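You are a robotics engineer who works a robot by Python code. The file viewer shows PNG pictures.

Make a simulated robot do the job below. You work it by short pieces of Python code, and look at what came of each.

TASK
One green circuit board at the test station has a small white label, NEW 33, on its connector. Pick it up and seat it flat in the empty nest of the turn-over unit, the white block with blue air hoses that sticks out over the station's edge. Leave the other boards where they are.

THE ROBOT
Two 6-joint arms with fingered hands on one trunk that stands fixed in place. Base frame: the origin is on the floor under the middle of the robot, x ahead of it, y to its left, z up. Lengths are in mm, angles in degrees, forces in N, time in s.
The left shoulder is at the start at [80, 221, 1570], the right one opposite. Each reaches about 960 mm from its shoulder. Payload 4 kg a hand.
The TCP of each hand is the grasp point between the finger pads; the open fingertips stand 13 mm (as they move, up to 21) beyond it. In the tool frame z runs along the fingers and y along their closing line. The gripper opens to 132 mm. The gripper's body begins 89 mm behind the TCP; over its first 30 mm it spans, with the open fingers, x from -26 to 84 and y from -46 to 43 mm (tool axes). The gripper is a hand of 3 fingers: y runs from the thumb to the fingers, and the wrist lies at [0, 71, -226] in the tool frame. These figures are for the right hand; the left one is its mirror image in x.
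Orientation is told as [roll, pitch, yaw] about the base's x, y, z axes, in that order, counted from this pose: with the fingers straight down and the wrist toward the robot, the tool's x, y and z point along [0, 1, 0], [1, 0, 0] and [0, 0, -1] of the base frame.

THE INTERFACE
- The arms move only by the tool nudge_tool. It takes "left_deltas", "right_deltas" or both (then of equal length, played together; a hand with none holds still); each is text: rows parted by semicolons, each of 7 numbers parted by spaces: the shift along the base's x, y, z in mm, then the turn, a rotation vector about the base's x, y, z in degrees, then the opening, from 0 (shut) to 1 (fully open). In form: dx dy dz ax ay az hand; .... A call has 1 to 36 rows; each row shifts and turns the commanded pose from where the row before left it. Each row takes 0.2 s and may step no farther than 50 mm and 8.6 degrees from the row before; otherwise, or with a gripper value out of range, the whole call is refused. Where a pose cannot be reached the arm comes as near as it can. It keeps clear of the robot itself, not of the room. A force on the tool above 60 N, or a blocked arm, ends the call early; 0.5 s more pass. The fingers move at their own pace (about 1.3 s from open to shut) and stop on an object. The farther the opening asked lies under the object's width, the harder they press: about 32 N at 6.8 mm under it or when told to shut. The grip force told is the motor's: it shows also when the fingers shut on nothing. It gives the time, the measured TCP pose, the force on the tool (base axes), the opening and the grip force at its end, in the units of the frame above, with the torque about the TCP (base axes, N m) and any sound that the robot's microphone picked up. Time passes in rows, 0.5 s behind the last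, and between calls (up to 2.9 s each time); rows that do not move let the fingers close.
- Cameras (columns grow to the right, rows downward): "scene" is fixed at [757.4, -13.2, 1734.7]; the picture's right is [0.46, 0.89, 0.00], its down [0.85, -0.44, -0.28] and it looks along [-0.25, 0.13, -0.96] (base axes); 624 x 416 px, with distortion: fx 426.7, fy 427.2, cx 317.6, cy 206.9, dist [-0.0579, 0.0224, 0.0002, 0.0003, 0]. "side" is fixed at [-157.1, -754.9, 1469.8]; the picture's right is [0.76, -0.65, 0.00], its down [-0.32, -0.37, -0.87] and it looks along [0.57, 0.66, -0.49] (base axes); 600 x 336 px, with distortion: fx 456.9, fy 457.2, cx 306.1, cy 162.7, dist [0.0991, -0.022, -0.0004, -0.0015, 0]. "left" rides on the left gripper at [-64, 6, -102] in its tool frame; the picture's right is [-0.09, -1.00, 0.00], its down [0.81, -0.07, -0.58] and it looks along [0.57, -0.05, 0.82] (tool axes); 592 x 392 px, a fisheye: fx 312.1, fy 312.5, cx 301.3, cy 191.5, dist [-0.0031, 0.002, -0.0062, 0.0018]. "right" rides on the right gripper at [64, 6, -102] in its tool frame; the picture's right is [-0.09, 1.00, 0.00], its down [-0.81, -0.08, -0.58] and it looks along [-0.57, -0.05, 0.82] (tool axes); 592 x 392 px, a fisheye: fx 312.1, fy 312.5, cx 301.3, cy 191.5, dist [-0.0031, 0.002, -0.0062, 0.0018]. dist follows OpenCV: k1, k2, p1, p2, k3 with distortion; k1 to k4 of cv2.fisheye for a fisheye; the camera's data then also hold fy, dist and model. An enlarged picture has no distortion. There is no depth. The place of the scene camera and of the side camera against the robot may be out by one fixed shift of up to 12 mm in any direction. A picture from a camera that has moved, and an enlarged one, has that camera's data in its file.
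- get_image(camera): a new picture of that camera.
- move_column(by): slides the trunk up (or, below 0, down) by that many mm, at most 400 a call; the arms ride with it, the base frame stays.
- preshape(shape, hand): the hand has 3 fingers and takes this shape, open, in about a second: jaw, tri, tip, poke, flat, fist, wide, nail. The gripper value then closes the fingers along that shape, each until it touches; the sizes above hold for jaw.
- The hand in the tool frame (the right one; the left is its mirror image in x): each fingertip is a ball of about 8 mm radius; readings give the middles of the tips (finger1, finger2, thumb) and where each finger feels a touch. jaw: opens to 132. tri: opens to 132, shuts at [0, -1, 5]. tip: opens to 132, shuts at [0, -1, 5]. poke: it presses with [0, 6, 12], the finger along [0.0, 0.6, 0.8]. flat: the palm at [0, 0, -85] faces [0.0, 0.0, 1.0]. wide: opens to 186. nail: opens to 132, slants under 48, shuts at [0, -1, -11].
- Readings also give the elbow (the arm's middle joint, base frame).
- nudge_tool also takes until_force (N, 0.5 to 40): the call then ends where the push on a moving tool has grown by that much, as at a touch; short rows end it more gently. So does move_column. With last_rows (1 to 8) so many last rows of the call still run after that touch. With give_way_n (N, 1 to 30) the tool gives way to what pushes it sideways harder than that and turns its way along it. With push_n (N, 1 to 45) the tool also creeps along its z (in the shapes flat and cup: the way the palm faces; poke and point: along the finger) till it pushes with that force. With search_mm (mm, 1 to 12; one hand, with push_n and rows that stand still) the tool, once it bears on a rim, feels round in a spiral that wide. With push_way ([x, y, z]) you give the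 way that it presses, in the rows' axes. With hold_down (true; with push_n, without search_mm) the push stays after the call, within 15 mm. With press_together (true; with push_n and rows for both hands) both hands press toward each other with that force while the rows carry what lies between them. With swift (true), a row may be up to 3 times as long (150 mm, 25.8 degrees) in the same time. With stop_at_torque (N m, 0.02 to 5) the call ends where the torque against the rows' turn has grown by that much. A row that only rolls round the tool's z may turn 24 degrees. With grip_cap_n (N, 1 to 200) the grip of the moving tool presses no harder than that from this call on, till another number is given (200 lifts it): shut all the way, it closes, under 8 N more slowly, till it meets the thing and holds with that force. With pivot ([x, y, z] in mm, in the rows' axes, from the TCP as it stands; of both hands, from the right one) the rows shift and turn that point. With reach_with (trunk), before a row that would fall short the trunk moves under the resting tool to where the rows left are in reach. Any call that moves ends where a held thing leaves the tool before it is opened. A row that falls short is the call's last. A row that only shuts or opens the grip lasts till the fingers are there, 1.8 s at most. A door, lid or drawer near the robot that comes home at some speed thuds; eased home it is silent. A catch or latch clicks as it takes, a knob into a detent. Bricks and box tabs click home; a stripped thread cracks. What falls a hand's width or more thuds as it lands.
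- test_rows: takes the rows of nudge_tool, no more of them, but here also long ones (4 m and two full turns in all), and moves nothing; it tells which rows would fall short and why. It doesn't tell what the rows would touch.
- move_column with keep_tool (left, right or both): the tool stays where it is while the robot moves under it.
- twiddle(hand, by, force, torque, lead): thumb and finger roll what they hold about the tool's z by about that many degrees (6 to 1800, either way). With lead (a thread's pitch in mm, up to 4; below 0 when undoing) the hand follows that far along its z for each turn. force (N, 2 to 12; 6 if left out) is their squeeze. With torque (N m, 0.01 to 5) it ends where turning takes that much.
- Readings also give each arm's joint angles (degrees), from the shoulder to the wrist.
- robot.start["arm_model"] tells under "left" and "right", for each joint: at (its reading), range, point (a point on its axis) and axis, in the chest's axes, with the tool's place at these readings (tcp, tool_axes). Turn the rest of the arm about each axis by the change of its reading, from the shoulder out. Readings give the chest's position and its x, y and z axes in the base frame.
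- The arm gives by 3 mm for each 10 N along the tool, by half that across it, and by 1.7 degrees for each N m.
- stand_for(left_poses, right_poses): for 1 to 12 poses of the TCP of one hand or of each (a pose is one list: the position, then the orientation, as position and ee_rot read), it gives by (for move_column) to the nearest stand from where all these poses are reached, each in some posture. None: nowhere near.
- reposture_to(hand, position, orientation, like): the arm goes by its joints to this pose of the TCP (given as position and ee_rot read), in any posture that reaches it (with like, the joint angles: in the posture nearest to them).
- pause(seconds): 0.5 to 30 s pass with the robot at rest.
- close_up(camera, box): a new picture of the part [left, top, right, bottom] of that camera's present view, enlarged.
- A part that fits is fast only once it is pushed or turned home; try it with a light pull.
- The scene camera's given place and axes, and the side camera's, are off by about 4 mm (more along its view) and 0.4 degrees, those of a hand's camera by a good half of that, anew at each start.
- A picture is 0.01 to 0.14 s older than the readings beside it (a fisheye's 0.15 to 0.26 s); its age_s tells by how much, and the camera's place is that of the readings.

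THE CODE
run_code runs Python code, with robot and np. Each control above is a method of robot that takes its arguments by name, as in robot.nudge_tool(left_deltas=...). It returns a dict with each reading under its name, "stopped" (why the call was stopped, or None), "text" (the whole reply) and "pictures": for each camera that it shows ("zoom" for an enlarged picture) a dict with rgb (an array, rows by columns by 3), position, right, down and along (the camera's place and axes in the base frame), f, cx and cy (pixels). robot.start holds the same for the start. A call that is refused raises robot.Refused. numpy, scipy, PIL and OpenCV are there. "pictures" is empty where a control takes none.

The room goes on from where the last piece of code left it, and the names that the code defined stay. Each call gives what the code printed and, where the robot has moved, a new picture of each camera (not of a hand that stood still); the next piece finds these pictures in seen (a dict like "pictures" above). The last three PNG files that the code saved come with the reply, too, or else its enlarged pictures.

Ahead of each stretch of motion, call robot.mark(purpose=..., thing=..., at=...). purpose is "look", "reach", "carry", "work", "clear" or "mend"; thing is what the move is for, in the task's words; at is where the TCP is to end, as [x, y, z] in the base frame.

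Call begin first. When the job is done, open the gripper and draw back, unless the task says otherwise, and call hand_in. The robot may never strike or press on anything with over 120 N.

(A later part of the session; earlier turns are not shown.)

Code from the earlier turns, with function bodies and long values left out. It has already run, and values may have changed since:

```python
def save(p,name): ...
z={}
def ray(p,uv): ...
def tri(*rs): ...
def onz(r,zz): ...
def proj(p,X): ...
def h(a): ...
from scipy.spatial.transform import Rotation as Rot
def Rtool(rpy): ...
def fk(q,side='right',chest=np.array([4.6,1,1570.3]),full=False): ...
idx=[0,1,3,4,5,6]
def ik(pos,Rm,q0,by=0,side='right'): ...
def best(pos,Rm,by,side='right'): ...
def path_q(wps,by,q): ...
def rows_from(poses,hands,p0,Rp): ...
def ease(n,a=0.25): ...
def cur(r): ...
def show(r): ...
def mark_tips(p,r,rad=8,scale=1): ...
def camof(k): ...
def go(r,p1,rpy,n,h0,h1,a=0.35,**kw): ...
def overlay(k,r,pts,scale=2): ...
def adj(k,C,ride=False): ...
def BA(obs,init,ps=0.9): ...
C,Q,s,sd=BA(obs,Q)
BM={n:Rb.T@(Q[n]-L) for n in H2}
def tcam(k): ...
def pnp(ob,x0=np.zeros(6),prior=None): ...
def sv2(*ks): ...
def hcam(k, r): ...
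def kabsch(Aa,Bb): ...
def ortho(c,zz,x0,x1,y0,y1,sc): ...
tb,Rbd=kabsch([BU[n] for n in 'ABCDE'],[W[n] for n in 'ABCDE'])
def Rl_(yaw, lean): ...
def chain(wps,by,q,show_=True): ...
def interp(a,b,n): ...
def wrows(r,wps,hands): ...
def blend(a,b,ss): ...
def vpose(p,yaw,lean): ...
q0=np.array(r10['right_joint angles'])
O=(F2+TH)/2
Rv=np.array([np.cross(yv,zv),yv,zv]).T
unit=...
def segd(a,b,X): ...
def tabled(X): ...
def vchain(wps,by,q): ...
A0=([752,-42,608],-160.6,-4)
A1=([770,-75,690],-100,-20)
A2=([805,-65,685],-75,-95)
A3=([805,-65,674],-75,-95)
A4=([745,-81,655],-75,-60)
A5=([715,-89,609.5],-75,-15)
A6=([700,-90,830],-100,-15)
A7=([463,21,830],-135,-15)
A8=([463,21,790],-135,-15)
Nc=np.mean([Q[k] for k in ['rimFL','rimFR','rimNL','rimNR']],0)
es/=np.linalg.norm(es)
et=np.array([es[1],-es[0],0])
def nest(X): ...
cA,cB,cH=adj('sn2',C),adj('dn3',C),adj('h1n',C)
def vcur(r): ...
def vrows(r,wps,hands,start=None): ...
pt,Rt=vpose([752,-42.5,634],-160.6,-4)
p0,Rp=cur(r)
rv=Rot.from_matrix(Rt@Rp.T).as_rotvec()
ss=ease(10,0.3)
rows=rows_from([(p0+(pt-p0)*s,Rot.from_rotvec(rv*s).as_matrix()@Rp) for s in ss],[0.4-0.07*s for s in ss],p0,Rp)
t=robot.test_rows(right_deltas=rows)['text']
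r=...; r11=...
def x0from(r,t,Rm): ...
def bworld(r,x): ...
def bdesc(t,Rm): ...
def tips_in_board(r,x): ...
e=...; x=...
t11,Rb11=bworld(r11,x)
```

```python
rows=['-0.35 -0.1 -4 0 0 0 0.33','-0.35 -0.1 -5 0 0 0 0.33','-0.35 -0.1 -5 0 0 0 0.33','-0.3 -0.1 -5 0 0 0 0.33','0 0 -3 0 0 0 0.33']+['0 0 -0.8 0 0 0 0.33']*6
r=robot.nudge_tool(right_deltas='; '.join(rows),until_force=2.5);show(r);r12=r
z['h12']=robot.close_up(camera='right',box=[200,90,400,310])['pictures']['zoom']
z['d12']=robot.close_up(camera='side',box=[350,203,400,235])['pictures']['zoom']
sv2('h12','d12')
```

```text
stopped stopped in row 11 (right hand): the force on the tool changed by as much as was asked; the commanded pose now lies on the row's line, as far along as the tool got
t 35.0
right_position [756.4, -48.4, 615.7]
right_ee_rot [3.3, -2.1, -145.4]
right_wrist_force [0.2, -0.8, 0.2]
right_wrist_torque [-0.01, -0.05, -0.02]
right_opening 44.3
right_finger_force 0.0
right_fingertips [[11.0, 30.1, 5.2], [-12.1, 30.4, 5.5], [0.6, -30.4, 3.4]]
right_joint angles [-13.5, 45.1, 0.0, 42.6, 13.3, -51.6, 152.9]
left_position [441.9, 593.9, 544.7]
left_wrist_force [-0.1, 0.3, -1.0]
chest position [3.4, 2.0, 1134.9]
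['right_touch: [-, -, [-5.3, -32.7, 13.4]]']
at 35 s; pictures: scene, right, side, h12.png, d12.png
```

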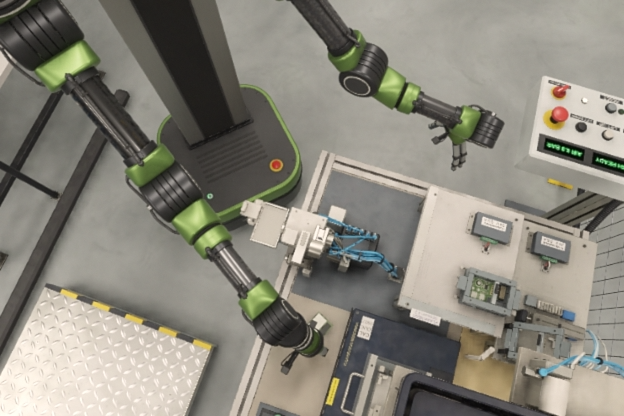

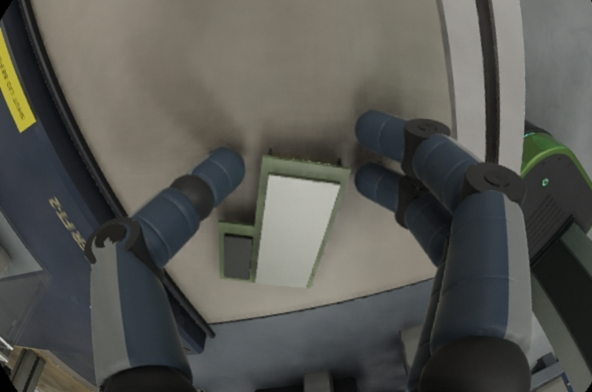

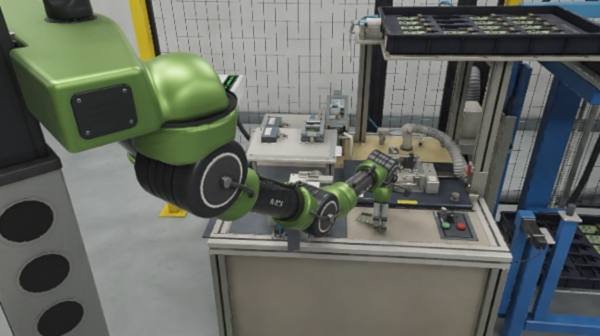

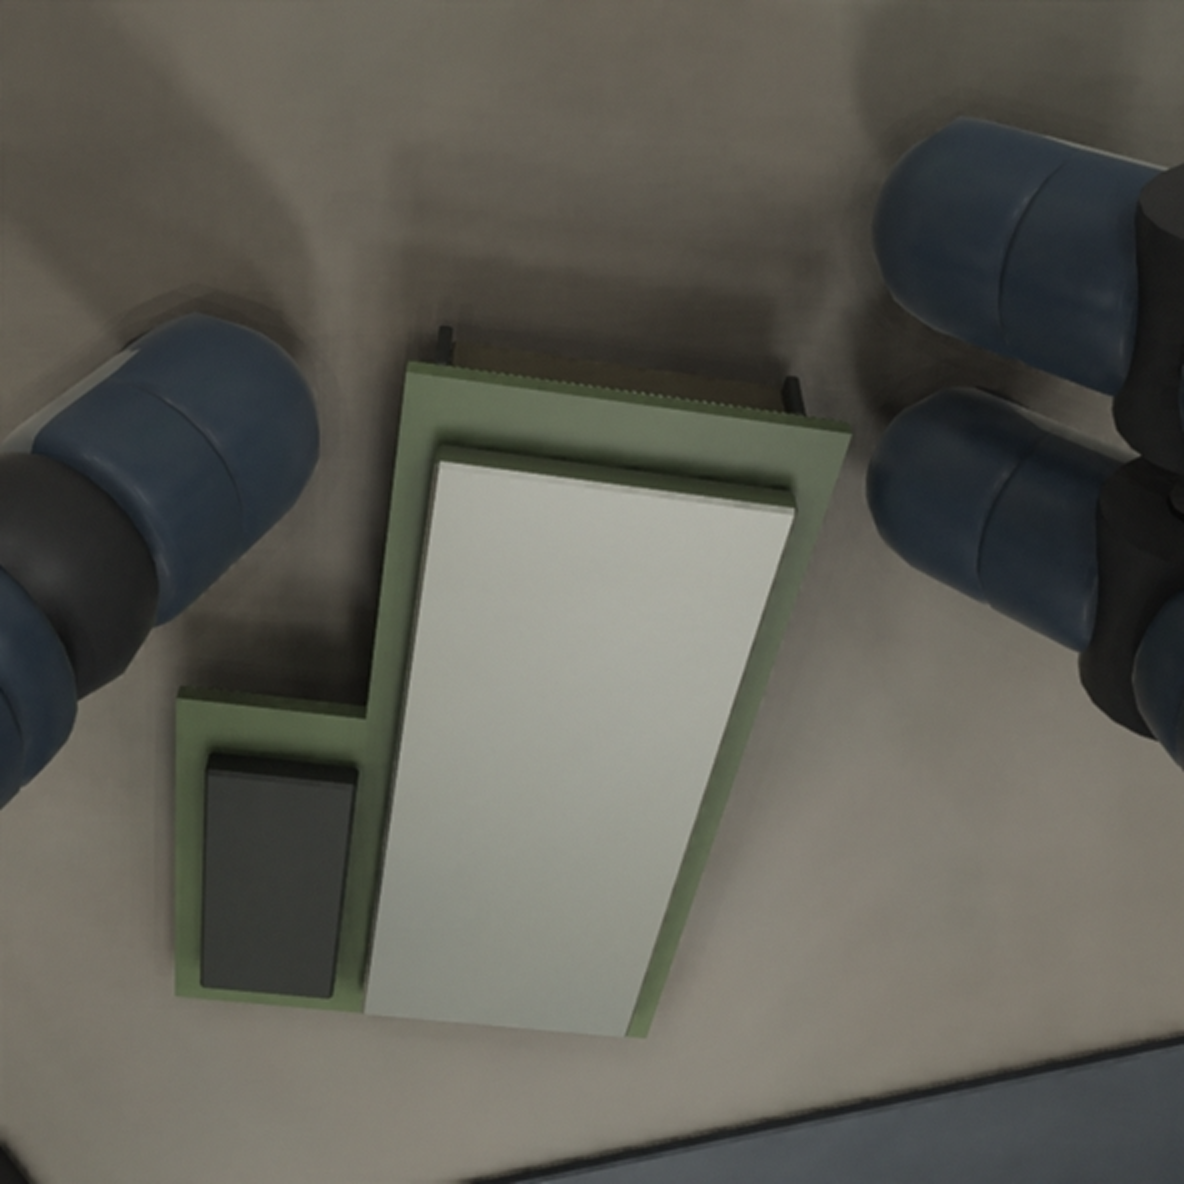

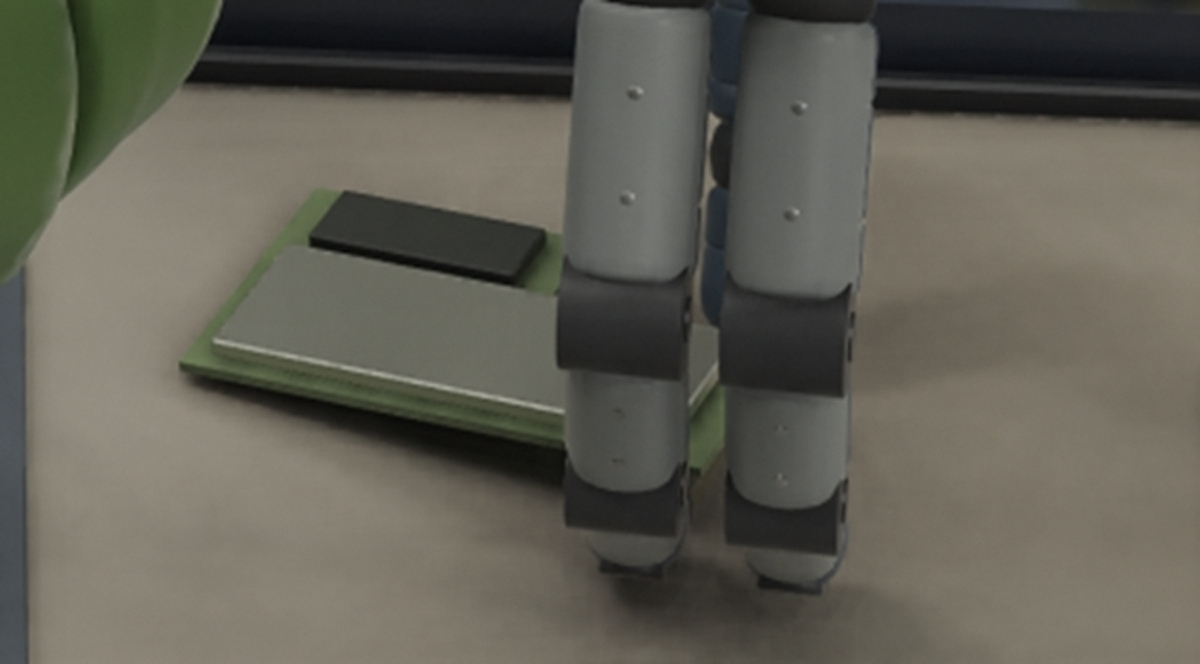

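```python
x,e=pnp([('h12',n,h(uv)) for n,uv in {'A':(408,362),'B':(850,421),'Au':(406,373),'Bu':(851,435),'Cu':(647,1037),'Du':(175,995),'Eu':(177,699),'Fu':(366,718),'cap1':(440,326),'cap2':(798,378)}.items()],x0=x0from(r12,tb,Rbd))
print(e);bdesc(*bworld(r12,x));T=tips_in_board(r12,x);print(T)
mid=(T[1]+T[2])/2;print(mid)
if abs(mid[0])<2 and abs(mid[1]-0.7)<1.8:
    r=robot.nudge_tool(right_deltas='0 0 0 0 0 0 0.18; 0 0 0 0 0 0 0.18; 0 0 0 0 0 0 0.18',grip_cap_n=6);show(r);r13=r
    z['h13']=robot.close_up(camera='right',box=[200,90,400,310])['pictures']['zoom'];sv2('h13')
```

```text
1.6582839657855004
board [751.79 -44.72 602.72] yaw -70.44 pitch 7.78 roll -0.35
[array([23.13, 24.82,  6.37]), array([29.45,  2.65,  7.8 ]), array([-32.59,  -0.9 ,   8.51])]
[-1.57  0.87  8.16]
stopped None
t 36.9
right_position [755.5, -46.8, 614.5]
right_ee_rot [3.3, -2.2, -145.3]
right_wrist_force [0.2, -0.7, 0.3]
right_wrist_torque [0.04, -0.02, -0.03]
right_opening 26.9
right_finger_force 5.8
right_fingertips [[11.5, 17.6, 4.5], [-11.8, 21.7, 5.2], [0.4, -21.3, 3.2]]
right_joint angles [-13.5, 44.9, 0.0, 42.9, 13.3, -51.8, 152.9]
left_position [441.9, 593.8, 544.7]
left_wrist_force [-0.2, 0.1, -0.2]
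chest position [3.5, 2.0, 1134.9]
['right_touch: [-, [-10.1, 16.8, 2.7], [-2.1, -13.8, 1.5]]']
at 37 s; pictures: scene, right, side, h13.png
```

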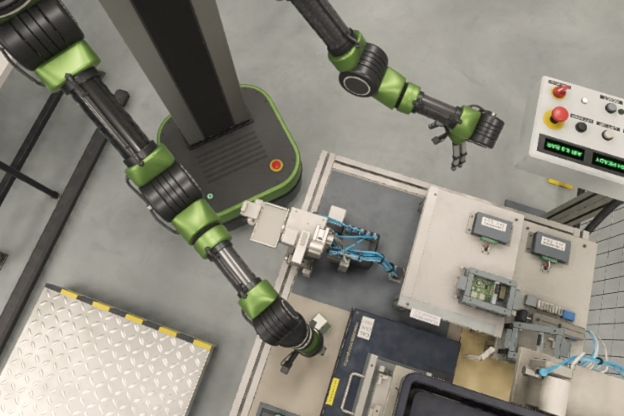

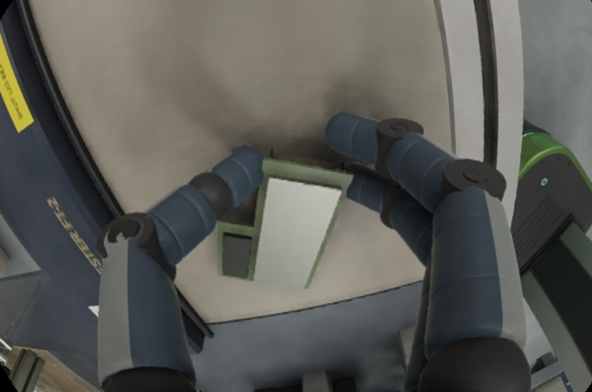

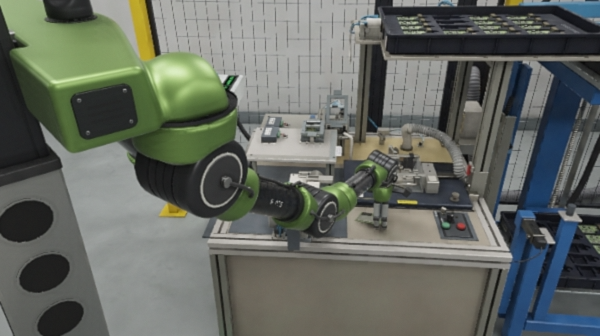

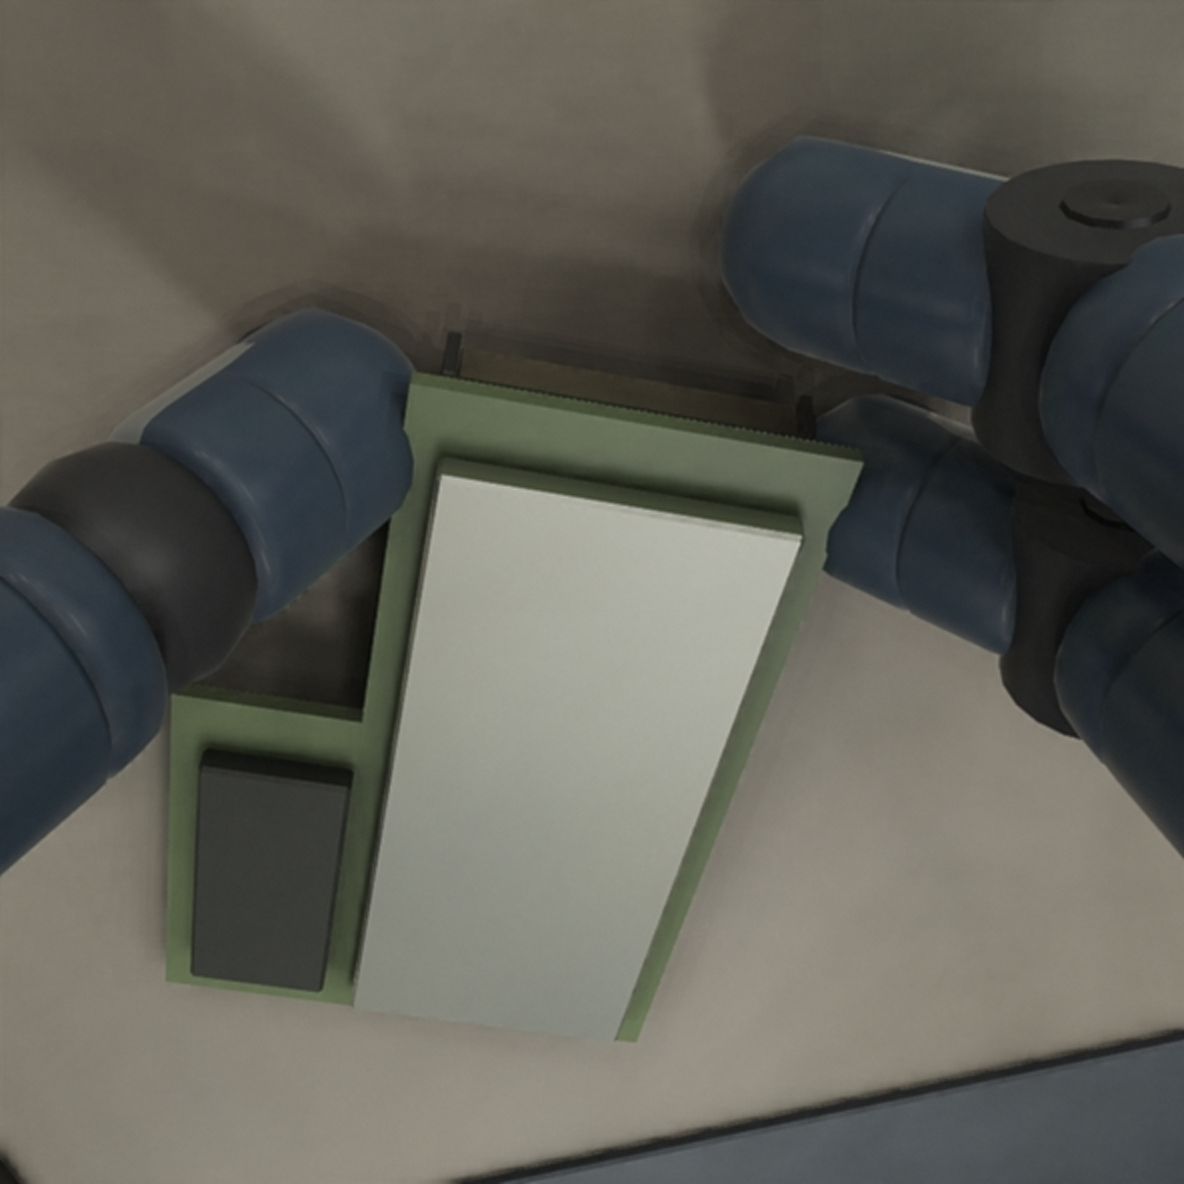

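```python
x13,e=pnp([('h13',n,h(uv)) for n,uv in {'A':(412,372),'B':(863,449),'Bu':(864,463),'Cu':(636,1042),'Du':(166,980),'Eu':(171,695),'Fu':(362,721),'cap1':(448,333),'cap2':(812,398)}.items()],x0=x)
print(e,x13);bdesc(*bworld(r13,x13));T=tips_in_board(r13,x13);print(T)
r=robot.nudge_tool(right_deltas='0 0 2 0 0 0 0.18; 0 0 5 0 0 0 0.18; 0 0 5 0 0 0 0.18; 0 0 3 0 0 0 0.18');show(r);r14=r
z['h14']=robot.close_up(camera='right',box=[200,90,400,310])['pictures']['zoom']
z['d14']=robot.close_up(camera='side',box=[350,200,400,232])['pictures']['zoom'];sv2('h14','d14')
```

```text
1.2886462270478205 [  -5.94    2.07    9.84 -105.72 -141.31    7.72]
board [750.43 -43.79 604.42] yaw -71.45 pitch 9.8 roll 1.49
[array([10.  , 21.55,  3.05]), array([20.51,  0.4 ,  4.51]), array([-24.17,   0.19,   6.79])]
stopped None
t 38.2
right_position [755.2, -46.6, 629.8]
right_ee_rot [3.3, -2.2, -145.3]
right_wrist_force [-0.1, 0.5, 0.3]
right_wrist_torque [-0.03, 0.02, 0.01]
right_opening 25.6
right_finger_force 6.3
right_fingertips [[11.5, 17.6, 4.5], [-11.8, 21.7, 5.2], [0.8, -20.8, 2.7]]
right_joint angles [-13.5, 44.5, 0.0, 46.3, 12.7, -54.6, 153.7]
left_position [441.9, 593.8, 544.7]
left_wrist_force [-1.1, 0.0, -0.5]
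chest position [3.5, 2.0, 1134.9]
['right_touch: [-, [-9.8, 16.9, 4.6], [-2.1, -13.5, 1.9]]']
at 38 s; pictures: scene, right, side, h14.png, d14.png
```

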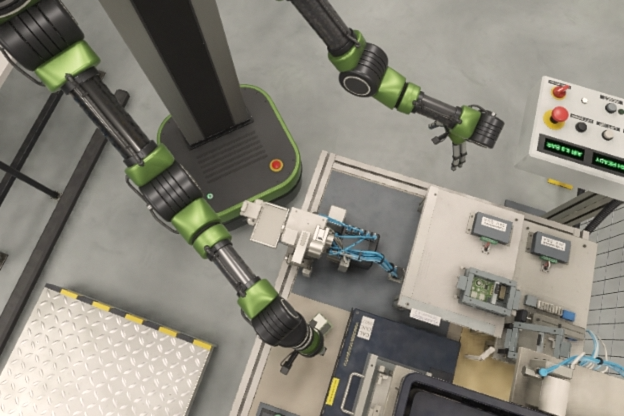

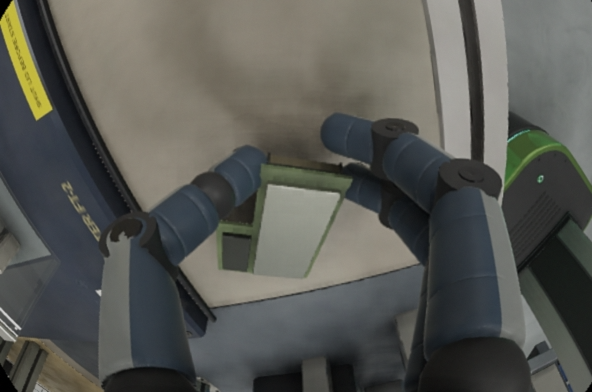

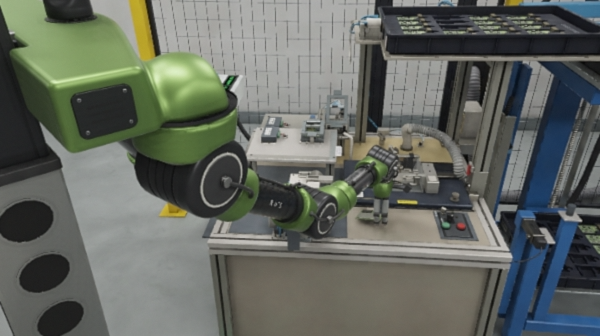

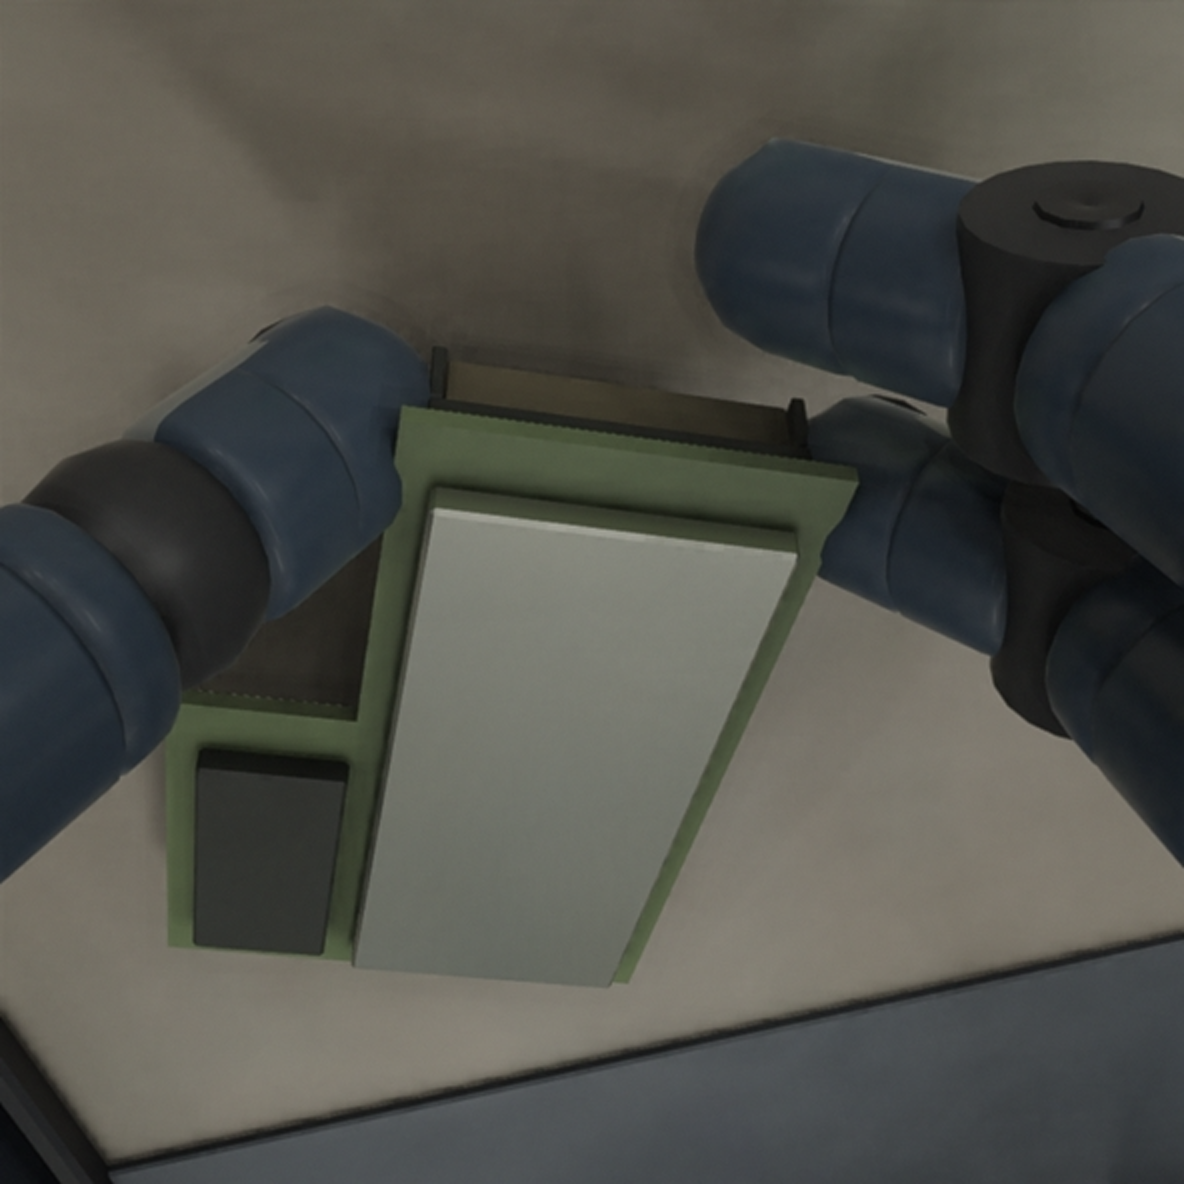

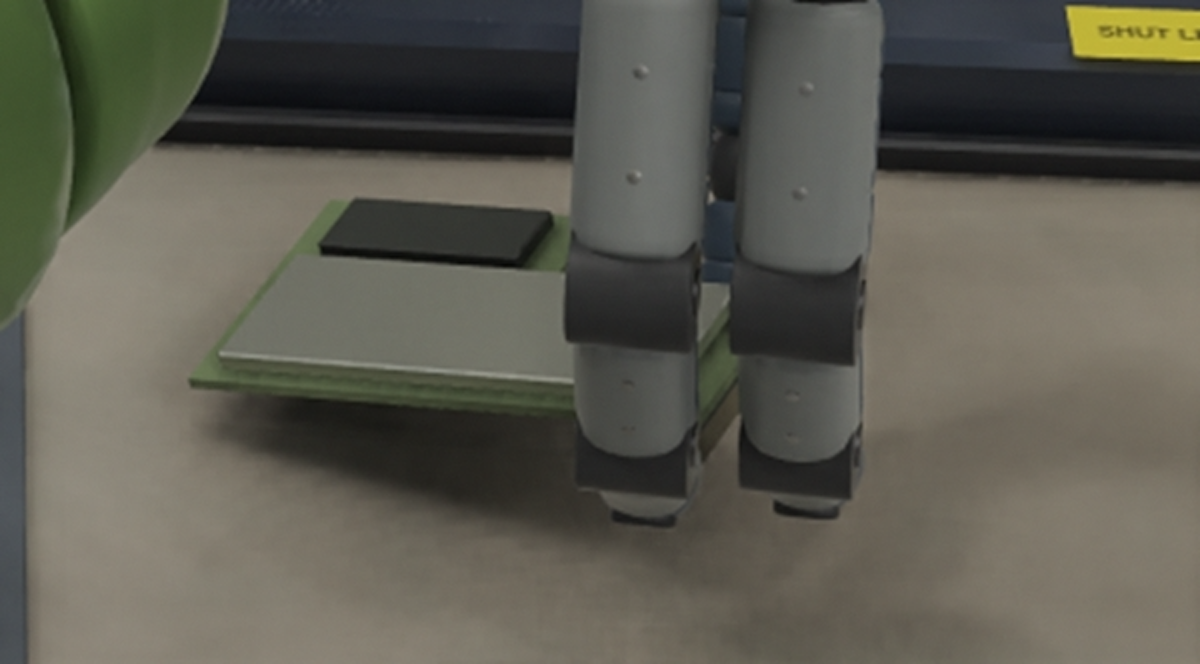

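```python
x14,e=pnp([('h14',n,h(uv)) for n,uv in {'A':(402,406),'B':(856,467),'Bu':(859,483),'Cu':(629,983),'Du':(168,946),'Fu':(357,721),'cap1':(432,348),'cap2':(804,399)}.items()],x0=x13)
print(e,x14);t14,Rb14=bworld(r14,x14);bdesc(t14,Rb14);T=tips_in_board(r14,x14);print(T)
for n in 'CD': print(n,t14+Rb14@BM[n],t11+Rb11@BM[n])
print(r14['text'])
```

```text
1.3309068966586324 [  -5.3     1.15    8.39 -101.72 -136.01   11.69]
board [751.25 -43.49 621.17] yaw -71.7 pitch 15.93 roll -1.89
[array([10.93, 21.18,  0.03]), array([21.34,  0.37,  4.37]), array([-23.05,   0.72,   4.4 ])]
C [711.48  20.9  611.2 ] [710.94  20.97 603.7 ]
D [760.17  37.29 612.85] [759.43  38.05 603.98]
t: 38.2
left_position: [441.9, 593.8, 544.7]
left_ee_rot: [-0.1, 0.1, 0.1]
left_wrist_force: [-1.1, 0.0, -0.5]
left_wrist_torque: [0.0, 0.02, 0.0]
left_opening: 131.9
left_finger_force: 0.0
left_shape: jaw
left_fingertips: [[-12.0, 74.2, 5.2], [12.2, 74.4, 4.5], [-0.9, -74.8, 4.3]]
left_joint angles: [40.8, 31.9, 0.0, 53.6, -27.6, -115.2, -46.1]
left_elbow: [255.9, 368.2, 836.0]
right_position: [755.2, -46.6, 629.8]
right_ee_rot: [3.3, -2.2, -145.3]
right_wrist_force: [-0.1, 0.5, 0.3]
right_wrist_torque: [-0.03, 0.02, 0.01]
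right_opening: 25.6
right_finger_force: 6.3
right_shape: tip
right_fingertips: [[11.5, 17.6, 4.5], [-11.8, 21.7, 5.2], [0.8, -20.8, 2.7]]
right_touch: [-, [-9.8, 16.9, 4.6], [-2.1, -13.5, 1.9]]
right_joint angles: [-13.5, 44.5, 0.0, 46.3, 12.7, -54.6, 153.7]
right_elbow: [361.7, -153.8, 896.1]
right joints allow a turn about the tool's z of: [10.0, -40.0]
trunk travel left (down, up): [-388.0, 452.0]
chest position: [3.5, 2.0, 1134.9]
chest axes: [[1.0, 0.0, -0.0033], [0.0, 1.0, -0.0014], [0.0033, 0.0014, 1.0]]
at 38 s; pictures: none, as the robot has not moved
```

```python
def setaxis(r):
    global O,Rv
    F2=np.array(r['right_fingertips'][1]);TH=np.array(r['right_fingertips'][2]);O=(F2+TH)/2
    yv=(F2-TH)/np.linalg.norm(F2-TH);zv=np.array([0,0,1.])-yv*yv[2];zv/=np.linalg.norm(zv);Rv=np.array([np.cross(yv,zv),yv,zv]).T
setaxis(r14)
pp,R=cur(r12);print('table',pp+R@[-5.3,-32.7,13.4])
a0,Ra=vcur(r14);yaw0=np.degrees(np.arctan2(Ra[1,1],Ra[0,1]));print(a0,yaw0,Ra)
ss=ease(19,0.18)
wps=[(np.r_[a0[:2]+(np.array([803,-65])-a0[:2])*s,a0[2]+(688-a0[2])*(1-(1-s)**2.2)],yaw0+(-75-yaw0)*(1-(1-s)**1.35),-4-74*s**1.4) for s in ss]
rows=vrows(r14,wps,[0.18]*len(ss))
print(max(np.linalg.norm([float(v) for v in l.split()[3:6]]) for l in rows.split(';')))
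q=vchain(wps[::2],-436,np.array(r14['right_joint angles']))
t=robot.test_rows(right_deltas=rows)['text'];print(t)
if 'every row' in t:
    robot.mark(purpose='mend',thing='green circuit board NEW 33',at=list(vpose([725,-86,613],-75,-20)[0]))
    r=robot.nudge_tool(right_deltas=rows);show(r);r15=r
    z['h15']=robot.close_up(camera='right',box=[180,0,420,240])['pictures']['zoom']
    z['s15']=robot.close_up(camera='scene',box=[270,320,370,400])['pictures']['zoom']
    z['d15']=robot.close_up(camera='side',box=[370,175,450,235])['pictures']['zoom'];sv2('h15','s15','d15')
```

```text
table [780.32 -26.41 600.83]
[751.7  -42.62 625.56] -161.57561940502302 [[ 0.31 -0.95  0.05]
 [-0.95 -0.32 -0.05]
 [ 0.07 -0.04 -1.  ]]
7.7639091957595685
[752.18 -42.83 626.84] -160 -4 [-14.  48.  40.  13. -54. 152.] 0.0 | unit: fore 109 hand 144 | table: wrist 261 flange 204 body 151
[756.02 -44.51 636.54] -152 -6 [-14.  48.  40.  16. -57. 142.] 0.0 | unit: fore 115 hand 148 | table: wrist 271 flange 214 body 160
[762.58 -47.37 651.05] -138 -12 [-14.  48.  44.  18. -62. 127.] 0.0 | unit: fore 115 hand 146 | table: wrist 284 flange 226 body 173
[769.15 -50.23 662.98] -124 -20 [-15.  44.  52.  19. -66. 113.] 0.0 | unit: fore 105 hand 135 | table: wrist 290 flange 233 body 181
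[775.71 -53.1  672.42] -112 -30 [-15.  39.  60.  20. -67.  99.] 0.0 | unit: fore 94 hand 120 | table: wrist 287 flange 232 body 183
[782.27 -55.96 679.5 ] -100 -40 [-14.  33.  68.  24. -65.  82.] 0.0 | unit: fore 88 hand 108 | table: wrist 275 flange 223 body 178
[788.84 -58.82 684.32] -90 -51 [-11.  28.  73.  31. -61.  64.] 0.0 | unit: fore 92 hand 106 | table: wrist 254 flange 205 body 166
[795.4  -61.68 687.06] -82 -63 [ -8.  24.  73.  44. -56.  42.] 0.0 | unit: fore 105 hand 120 | table: wrist 227 flange 179 body 148
[801.08 -64.16 687.95] -76 -74 [ -6.  23.  68.  58. -52.  19.] 0.0 | unit: fore 122 hand 140 | table: wrist 200 flange 151 body 127
[803. -65. 688.] -75 -78 [ -5.  23.  66.  64. -50.  11.] 0.0 | unit: fore 127 hand 145 | table: wrist 190 flange 141 body 119
every row is in reach
right fingertips at the last pose, as now bent (base frame): [[810.0, -75.0, 710.0], [809.0, -88.0, 689.0], [798.0, -45.0, 688.0]]
stopped None
t 42.5
right_position [800.8, -64.3, 695.5]
right_ee_rot [77.5, -16.6, -74.7]
right_wrist_force [-0.2, 0.1, 0.6]
right_wrist_torque [-0.02, 0.02, 0.0]
right_opening 25.5
right_finger_force 6.1
right_fingertips [[11.5, 17.6, 4.5], [-11.8, 21.7, 5.2], [0.8, -20.8, 2.7]]
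right_joint angles [-4.9, 22.8, 0.0, 66.7, 64.5, -50.5, 11.1]
left_position [441.9, 593.8, 544.8]
left_wrist_force [0.7, -0.3, -0.5]
chest position [3.1, 2.0, 1135.5]
['right_touch: [-, [-9.5, 17.1, 4.0], [-2.3, -13.6, 1.8]]']
at 42 s; pictures: scene, right, side, h15.png, s15.png, d15.png
```

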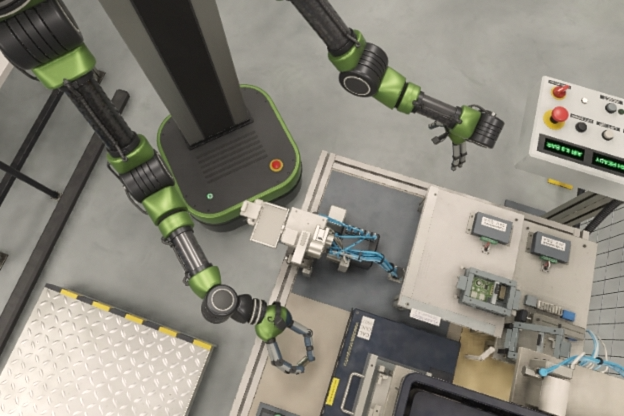

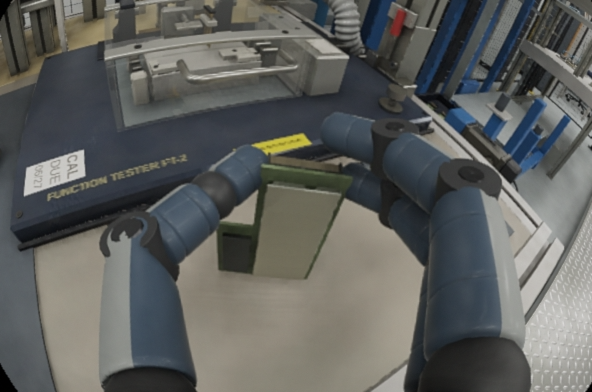

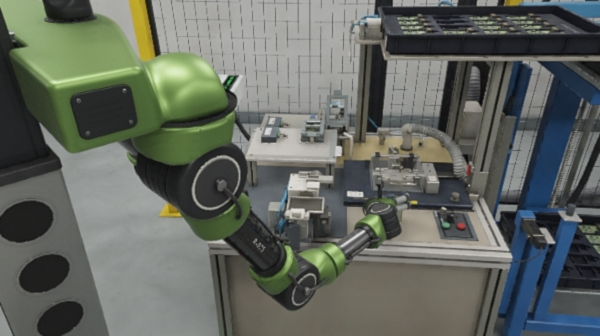

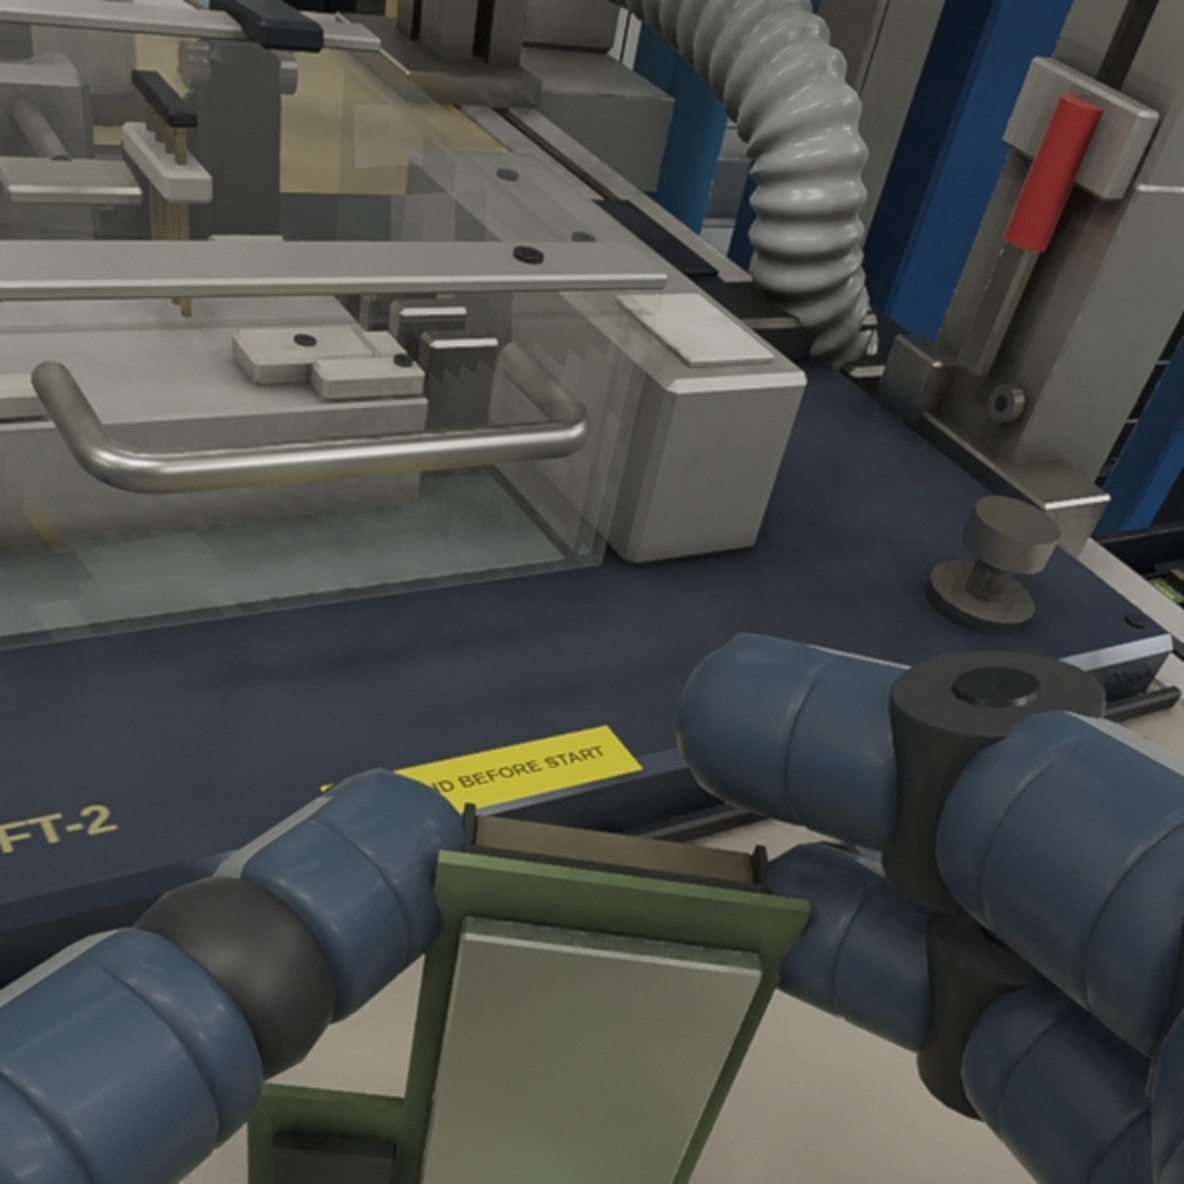

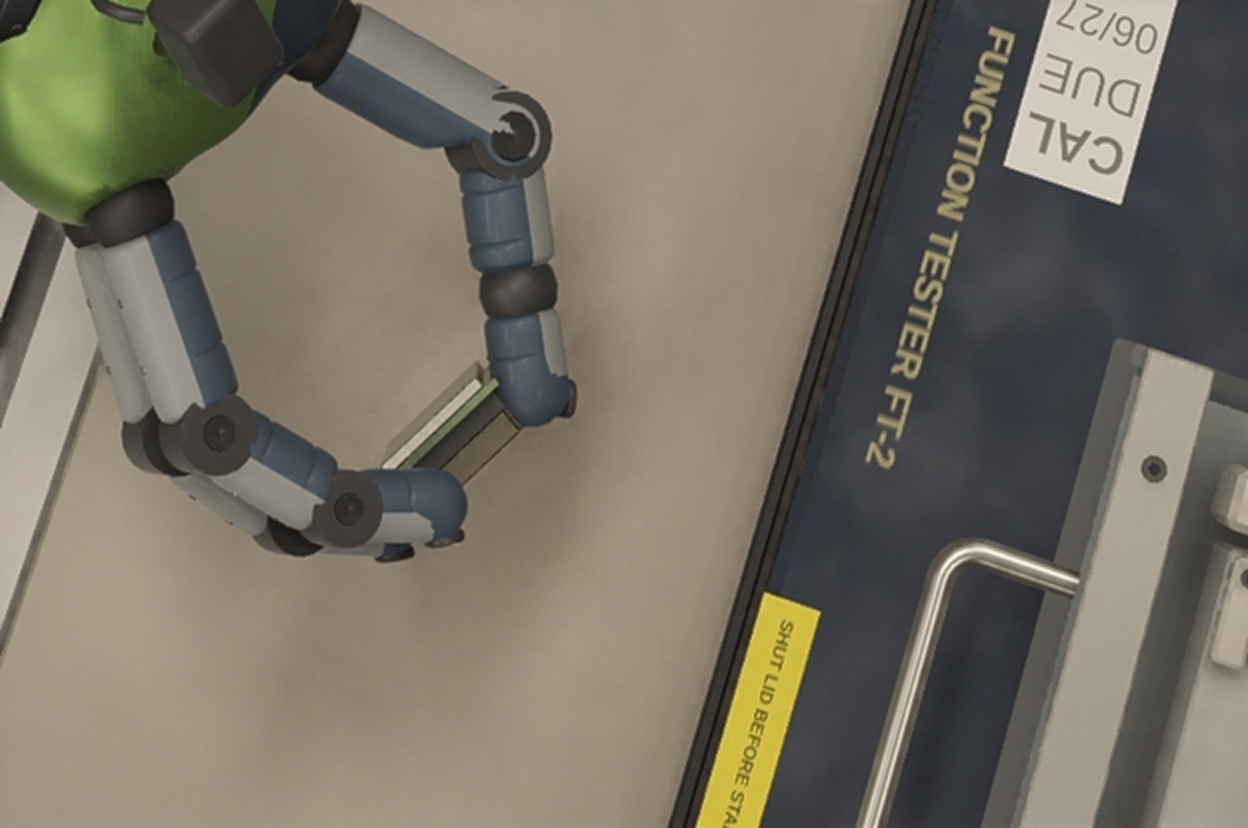

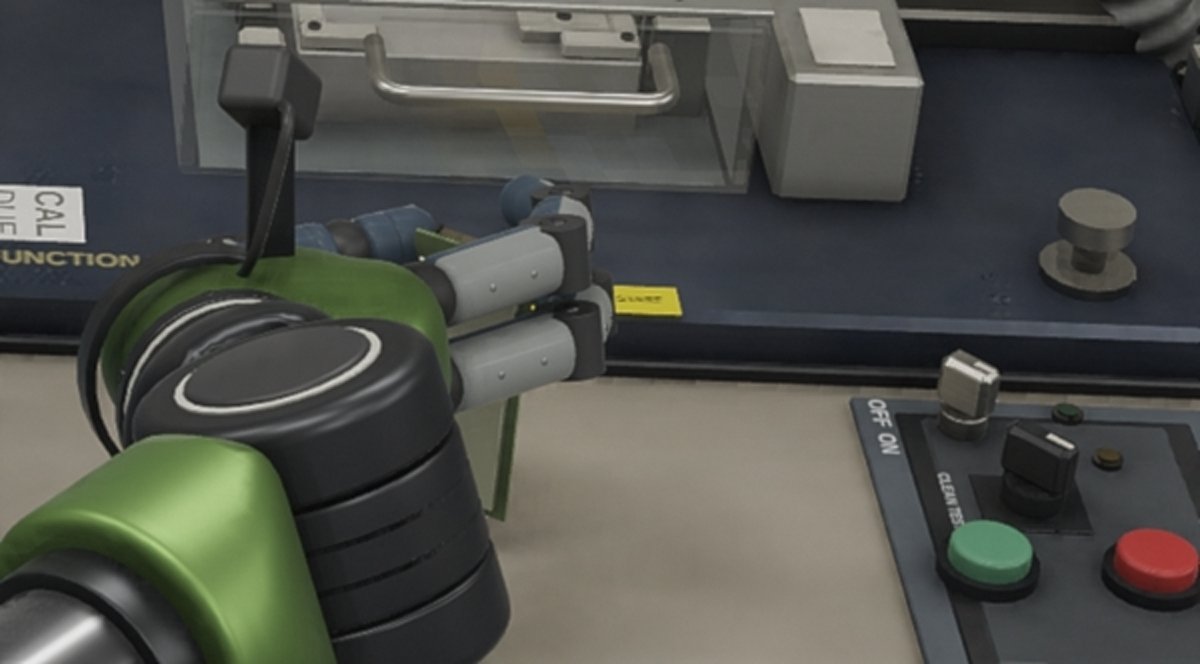

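```python
z['h15b']=robot.close_up(camera='right',box=[200,90,400,310])['pictures']['zoom'];sv2('h15b')
t15,Rb15=bworld(r15,x14);bdesc(t15,Rb15)
a15,Ra=vcur(r15);print(a15,Ra)
for n in ['Cu','Du','C','D']: print(n,t15+Rb15@BM[n], t15+Rb15@BM[n]-a15)
```

```text
board [808.42 -65.43 689.13] yaw 138.33 pitch 89.72 roll 0.23
[803.95 -65.73 689.66] [[ 0.2   0.26  0.95]
 [ 0.05 -0.97  0.25]
 [ 0.98 -0.   -0.21]]
Cu [800.71 -85.54 615.63] [ -3.25 -19.82 -74.03]
Du [787.6  -35.83 615.62] [-16.36  29.89 -74.04]
C [802.25 -85.13 615.64] [ -1.7  -19.41 -74.03]
D [789.14 -35.42 615.62] [-14.81  30.31 -74.04]
at 42 s; pictures: h15b.png
```

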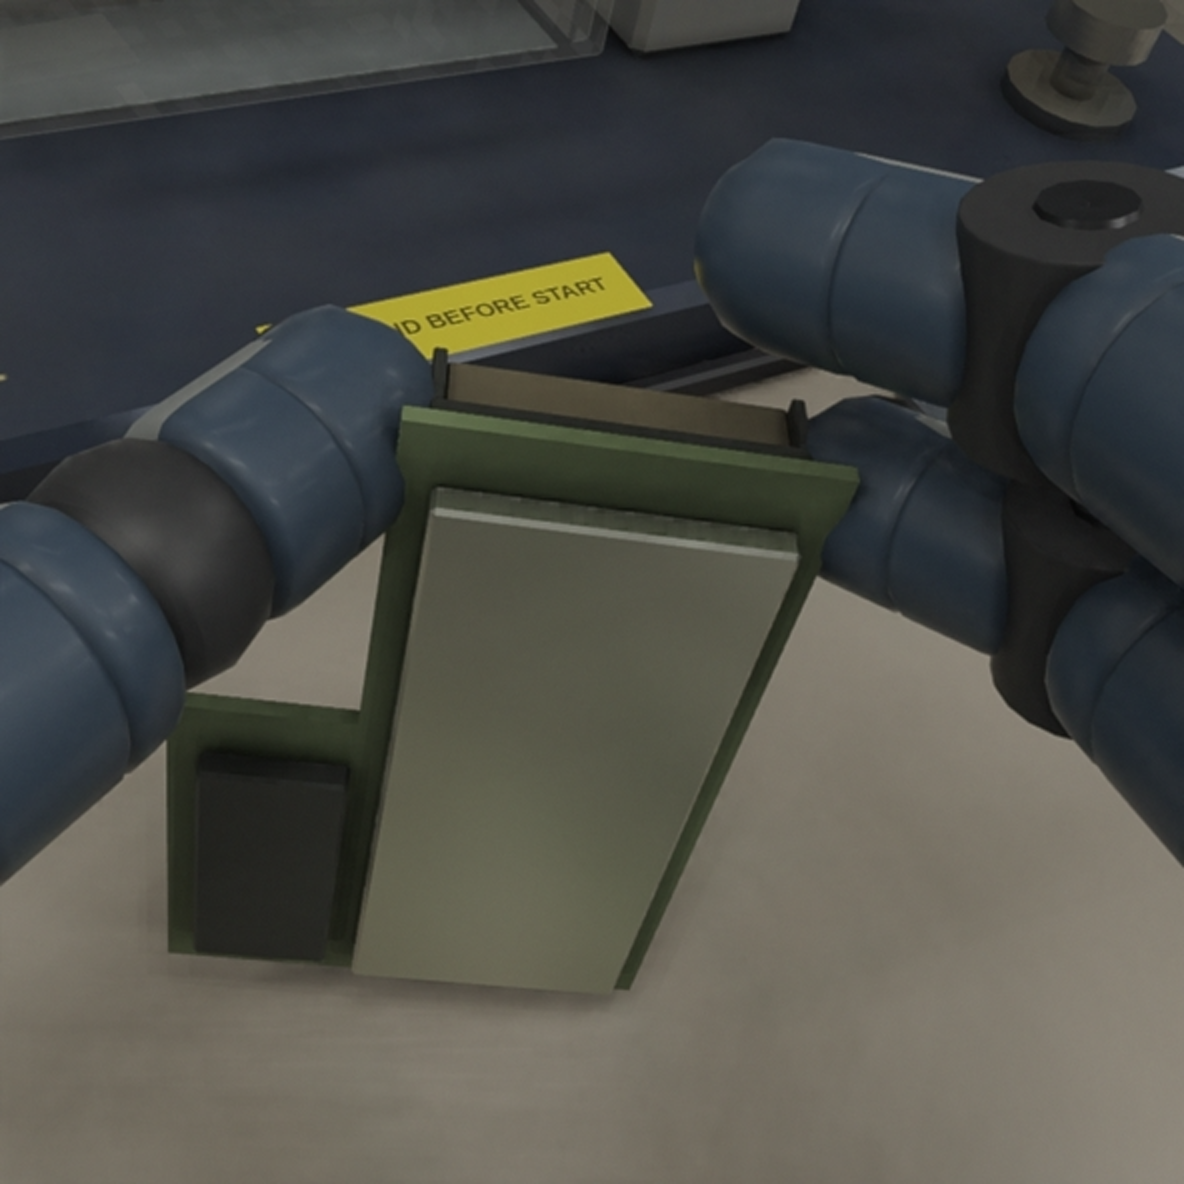

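```python
ZT=601.3
def Hb_(b): b=np.radians(b);return max(73.8*np.sin(b)+8.4*np.cos(b),70.4*np.sin(b)+11.1*np.cos(b))
def Xb_(b): b=np.radians(b);return 73.8*np.cos(b)-8.4*np.sin(b)
fw=np.array([np.cos(np.radians(15)),np.sin(np.radians(15)),0])
S0=np.array([815,-57,0.])
w1=blend((a15,-75,-78),(S0+[0,0,ZT+Hb_(70)+3.5],-75,-98),ease(5,0.3))
w2=[(S0-fw*d+[0,0,ZT+Hb_(70)+3.5-d/4.5],-75,-98) for d in (3,8,13,18)]
def arc(b): return (S0-fw*(18+1.25*(Xb_(b)-Xb_(68.5)))+[0,0,ZT+Hb_(b)],-75,-98+78*(68.5-b)/68.5)
w3=[arc(b) for b in (65,61.5,58,54.5,51,47.5,44.5,43)]
wps=w1+w2+w3
q=vchain(wps[::2]+[arc(b) for b in (30,15,1)],-436,np.array(r15['right_joint angles']))
rows=vrows(r15,wps,[0.18]*len(wps))
t=robot.test_rows(right_deltas=rows)['text'];print(t)
if 'every row' in t:
    r=robot.nudge_tool(right_deltas=rows,until_force=7);show(r);r16=r
    z['h16']=robot.close_up(camera='right',box=[200,50,400,250])['pictures']['zoom']
    z['s16']=robot.close_up(camera='scene',box=[275,315,350,385])['pictures']['zoom']
    z['d16']=robot.close_up(camera='side',box=[365,190,430,240])['pictures']['zoom'];sv2('h16','s16','d16')
```

```text
[804.96 -64.93 688.51] -75 -80 [ -5.  23.  64.  67. -49.   7.] 0.0 | unit: fore 128 hand 147 | table: wrist 185 flange 137 body 115
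[810.98 -60.17 681.62] -75 -91 [ -5.  25.  53.  88. -44. -20.] 0.0 | unit: fore 133 hand 154 | table: wrist 145 flange 97 body 85
[815.   -57.   677.02] -75 -98 [ -6.  30.  39. 106. -46. -43.] 0.0 | unit: fore 134 hand 163 | table: wrist 119 flange 70 body 65
[807.27 -59.07 675.24] -75 -98 [ -6.  28.  42. 104. -46. -42.] 0.0 | unit: fore 138 hand 161 | table: wrist 123 flange 71 body 63
[797.61 -61.66 673.02] -75 -98 [ -5.  26.  45. 103. -46. -40.] 0.0 | unit: fore 143 hand 159 | table: wrist 130 flange 74 body 61
[787.23 -64.44 670.16] -75 -90 [ -5.  21.  58.  86. -45. -18.] 0.0 | unit: fore 141 hand 150 | table: wrist 153 flange 97 body 75
[777.35 -67.09 666.26] -75 -82 [ -5.  19.  66.  72. -47.   1.] 0.0 | unit: fore 135 hand 143 | table: wrist 175 flange 118 body 88
[768.11 -69.56 661.39] -75 -74 [ -5.  18.  71.  60. -52.  16.] 0.0 | unit: fore 130 hand 134 | table: wrist 194 flange 136 body 100
[762.58 -71.05 657.77] -75 -69 [ -5.  18.  74.  55. -56.  24.] 0.0 | unit: fore 127 hand 131 | table: wrist 204 flange 146 body 107
[748.74 -74.76 646.11] -75 -54 [ -6.  21.  75.  44. -69.  41.] 0.0 | unit: fore 124 hand 127 | table: wrist 228 flange 168 body 123
[737.39 -77.8  630.24] -75 -37 [ -6.  29.  69.  39. -82.  53.] 0.0 | unit: fore 122 hand 133 | table: wrist 241 flange 181 body 132
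[731.92 -79.26 613.63] -75 -21 [ -7.  40.  51.  36. -89.  59.] 0.0 | unit: fore 126 hand 144 | table: wrist 241 flange 183 body 131
every row is in reach
right fingertips at the last pose, as now bent (base frame): [[772.0, -80.0, 677.0], [768.0, -93.0, 657.0], [757.0, -51.0, 656.0]]
stopped None
t 46.5
right_position [760.8, -68.9, 663.3]
right_ee_rot [68.2, -16.6, -72.2]
right_wrist_force [0.3, 0.6, 0.2]
right_wrist_torque [-0.01, -0.03, 0.0]
right_opening 25.1
right_finger_force 5.7
right_fingertips [[12.7, 15.9, 4.0], [-11.8, 21.7, 5.2], [0.8, -20.8, 2.7]]
right_joint angles [-5.1, 17.8, 0.0, 74.4, 55.2, -56.0, 23.7]
left_position [441.8, 593.8, 544.8]
left_wrist_force [0.3, 1.3, 0.5]
chest position [2.9, 2.0, 1135.5]
['right_touch: [-, [-10.4, 15.8, 4.2], [-2.4, -13.8, 4.3]]']
at 47 s; pictures: scene, right, side, h16.png, s16.png, d16.png
```

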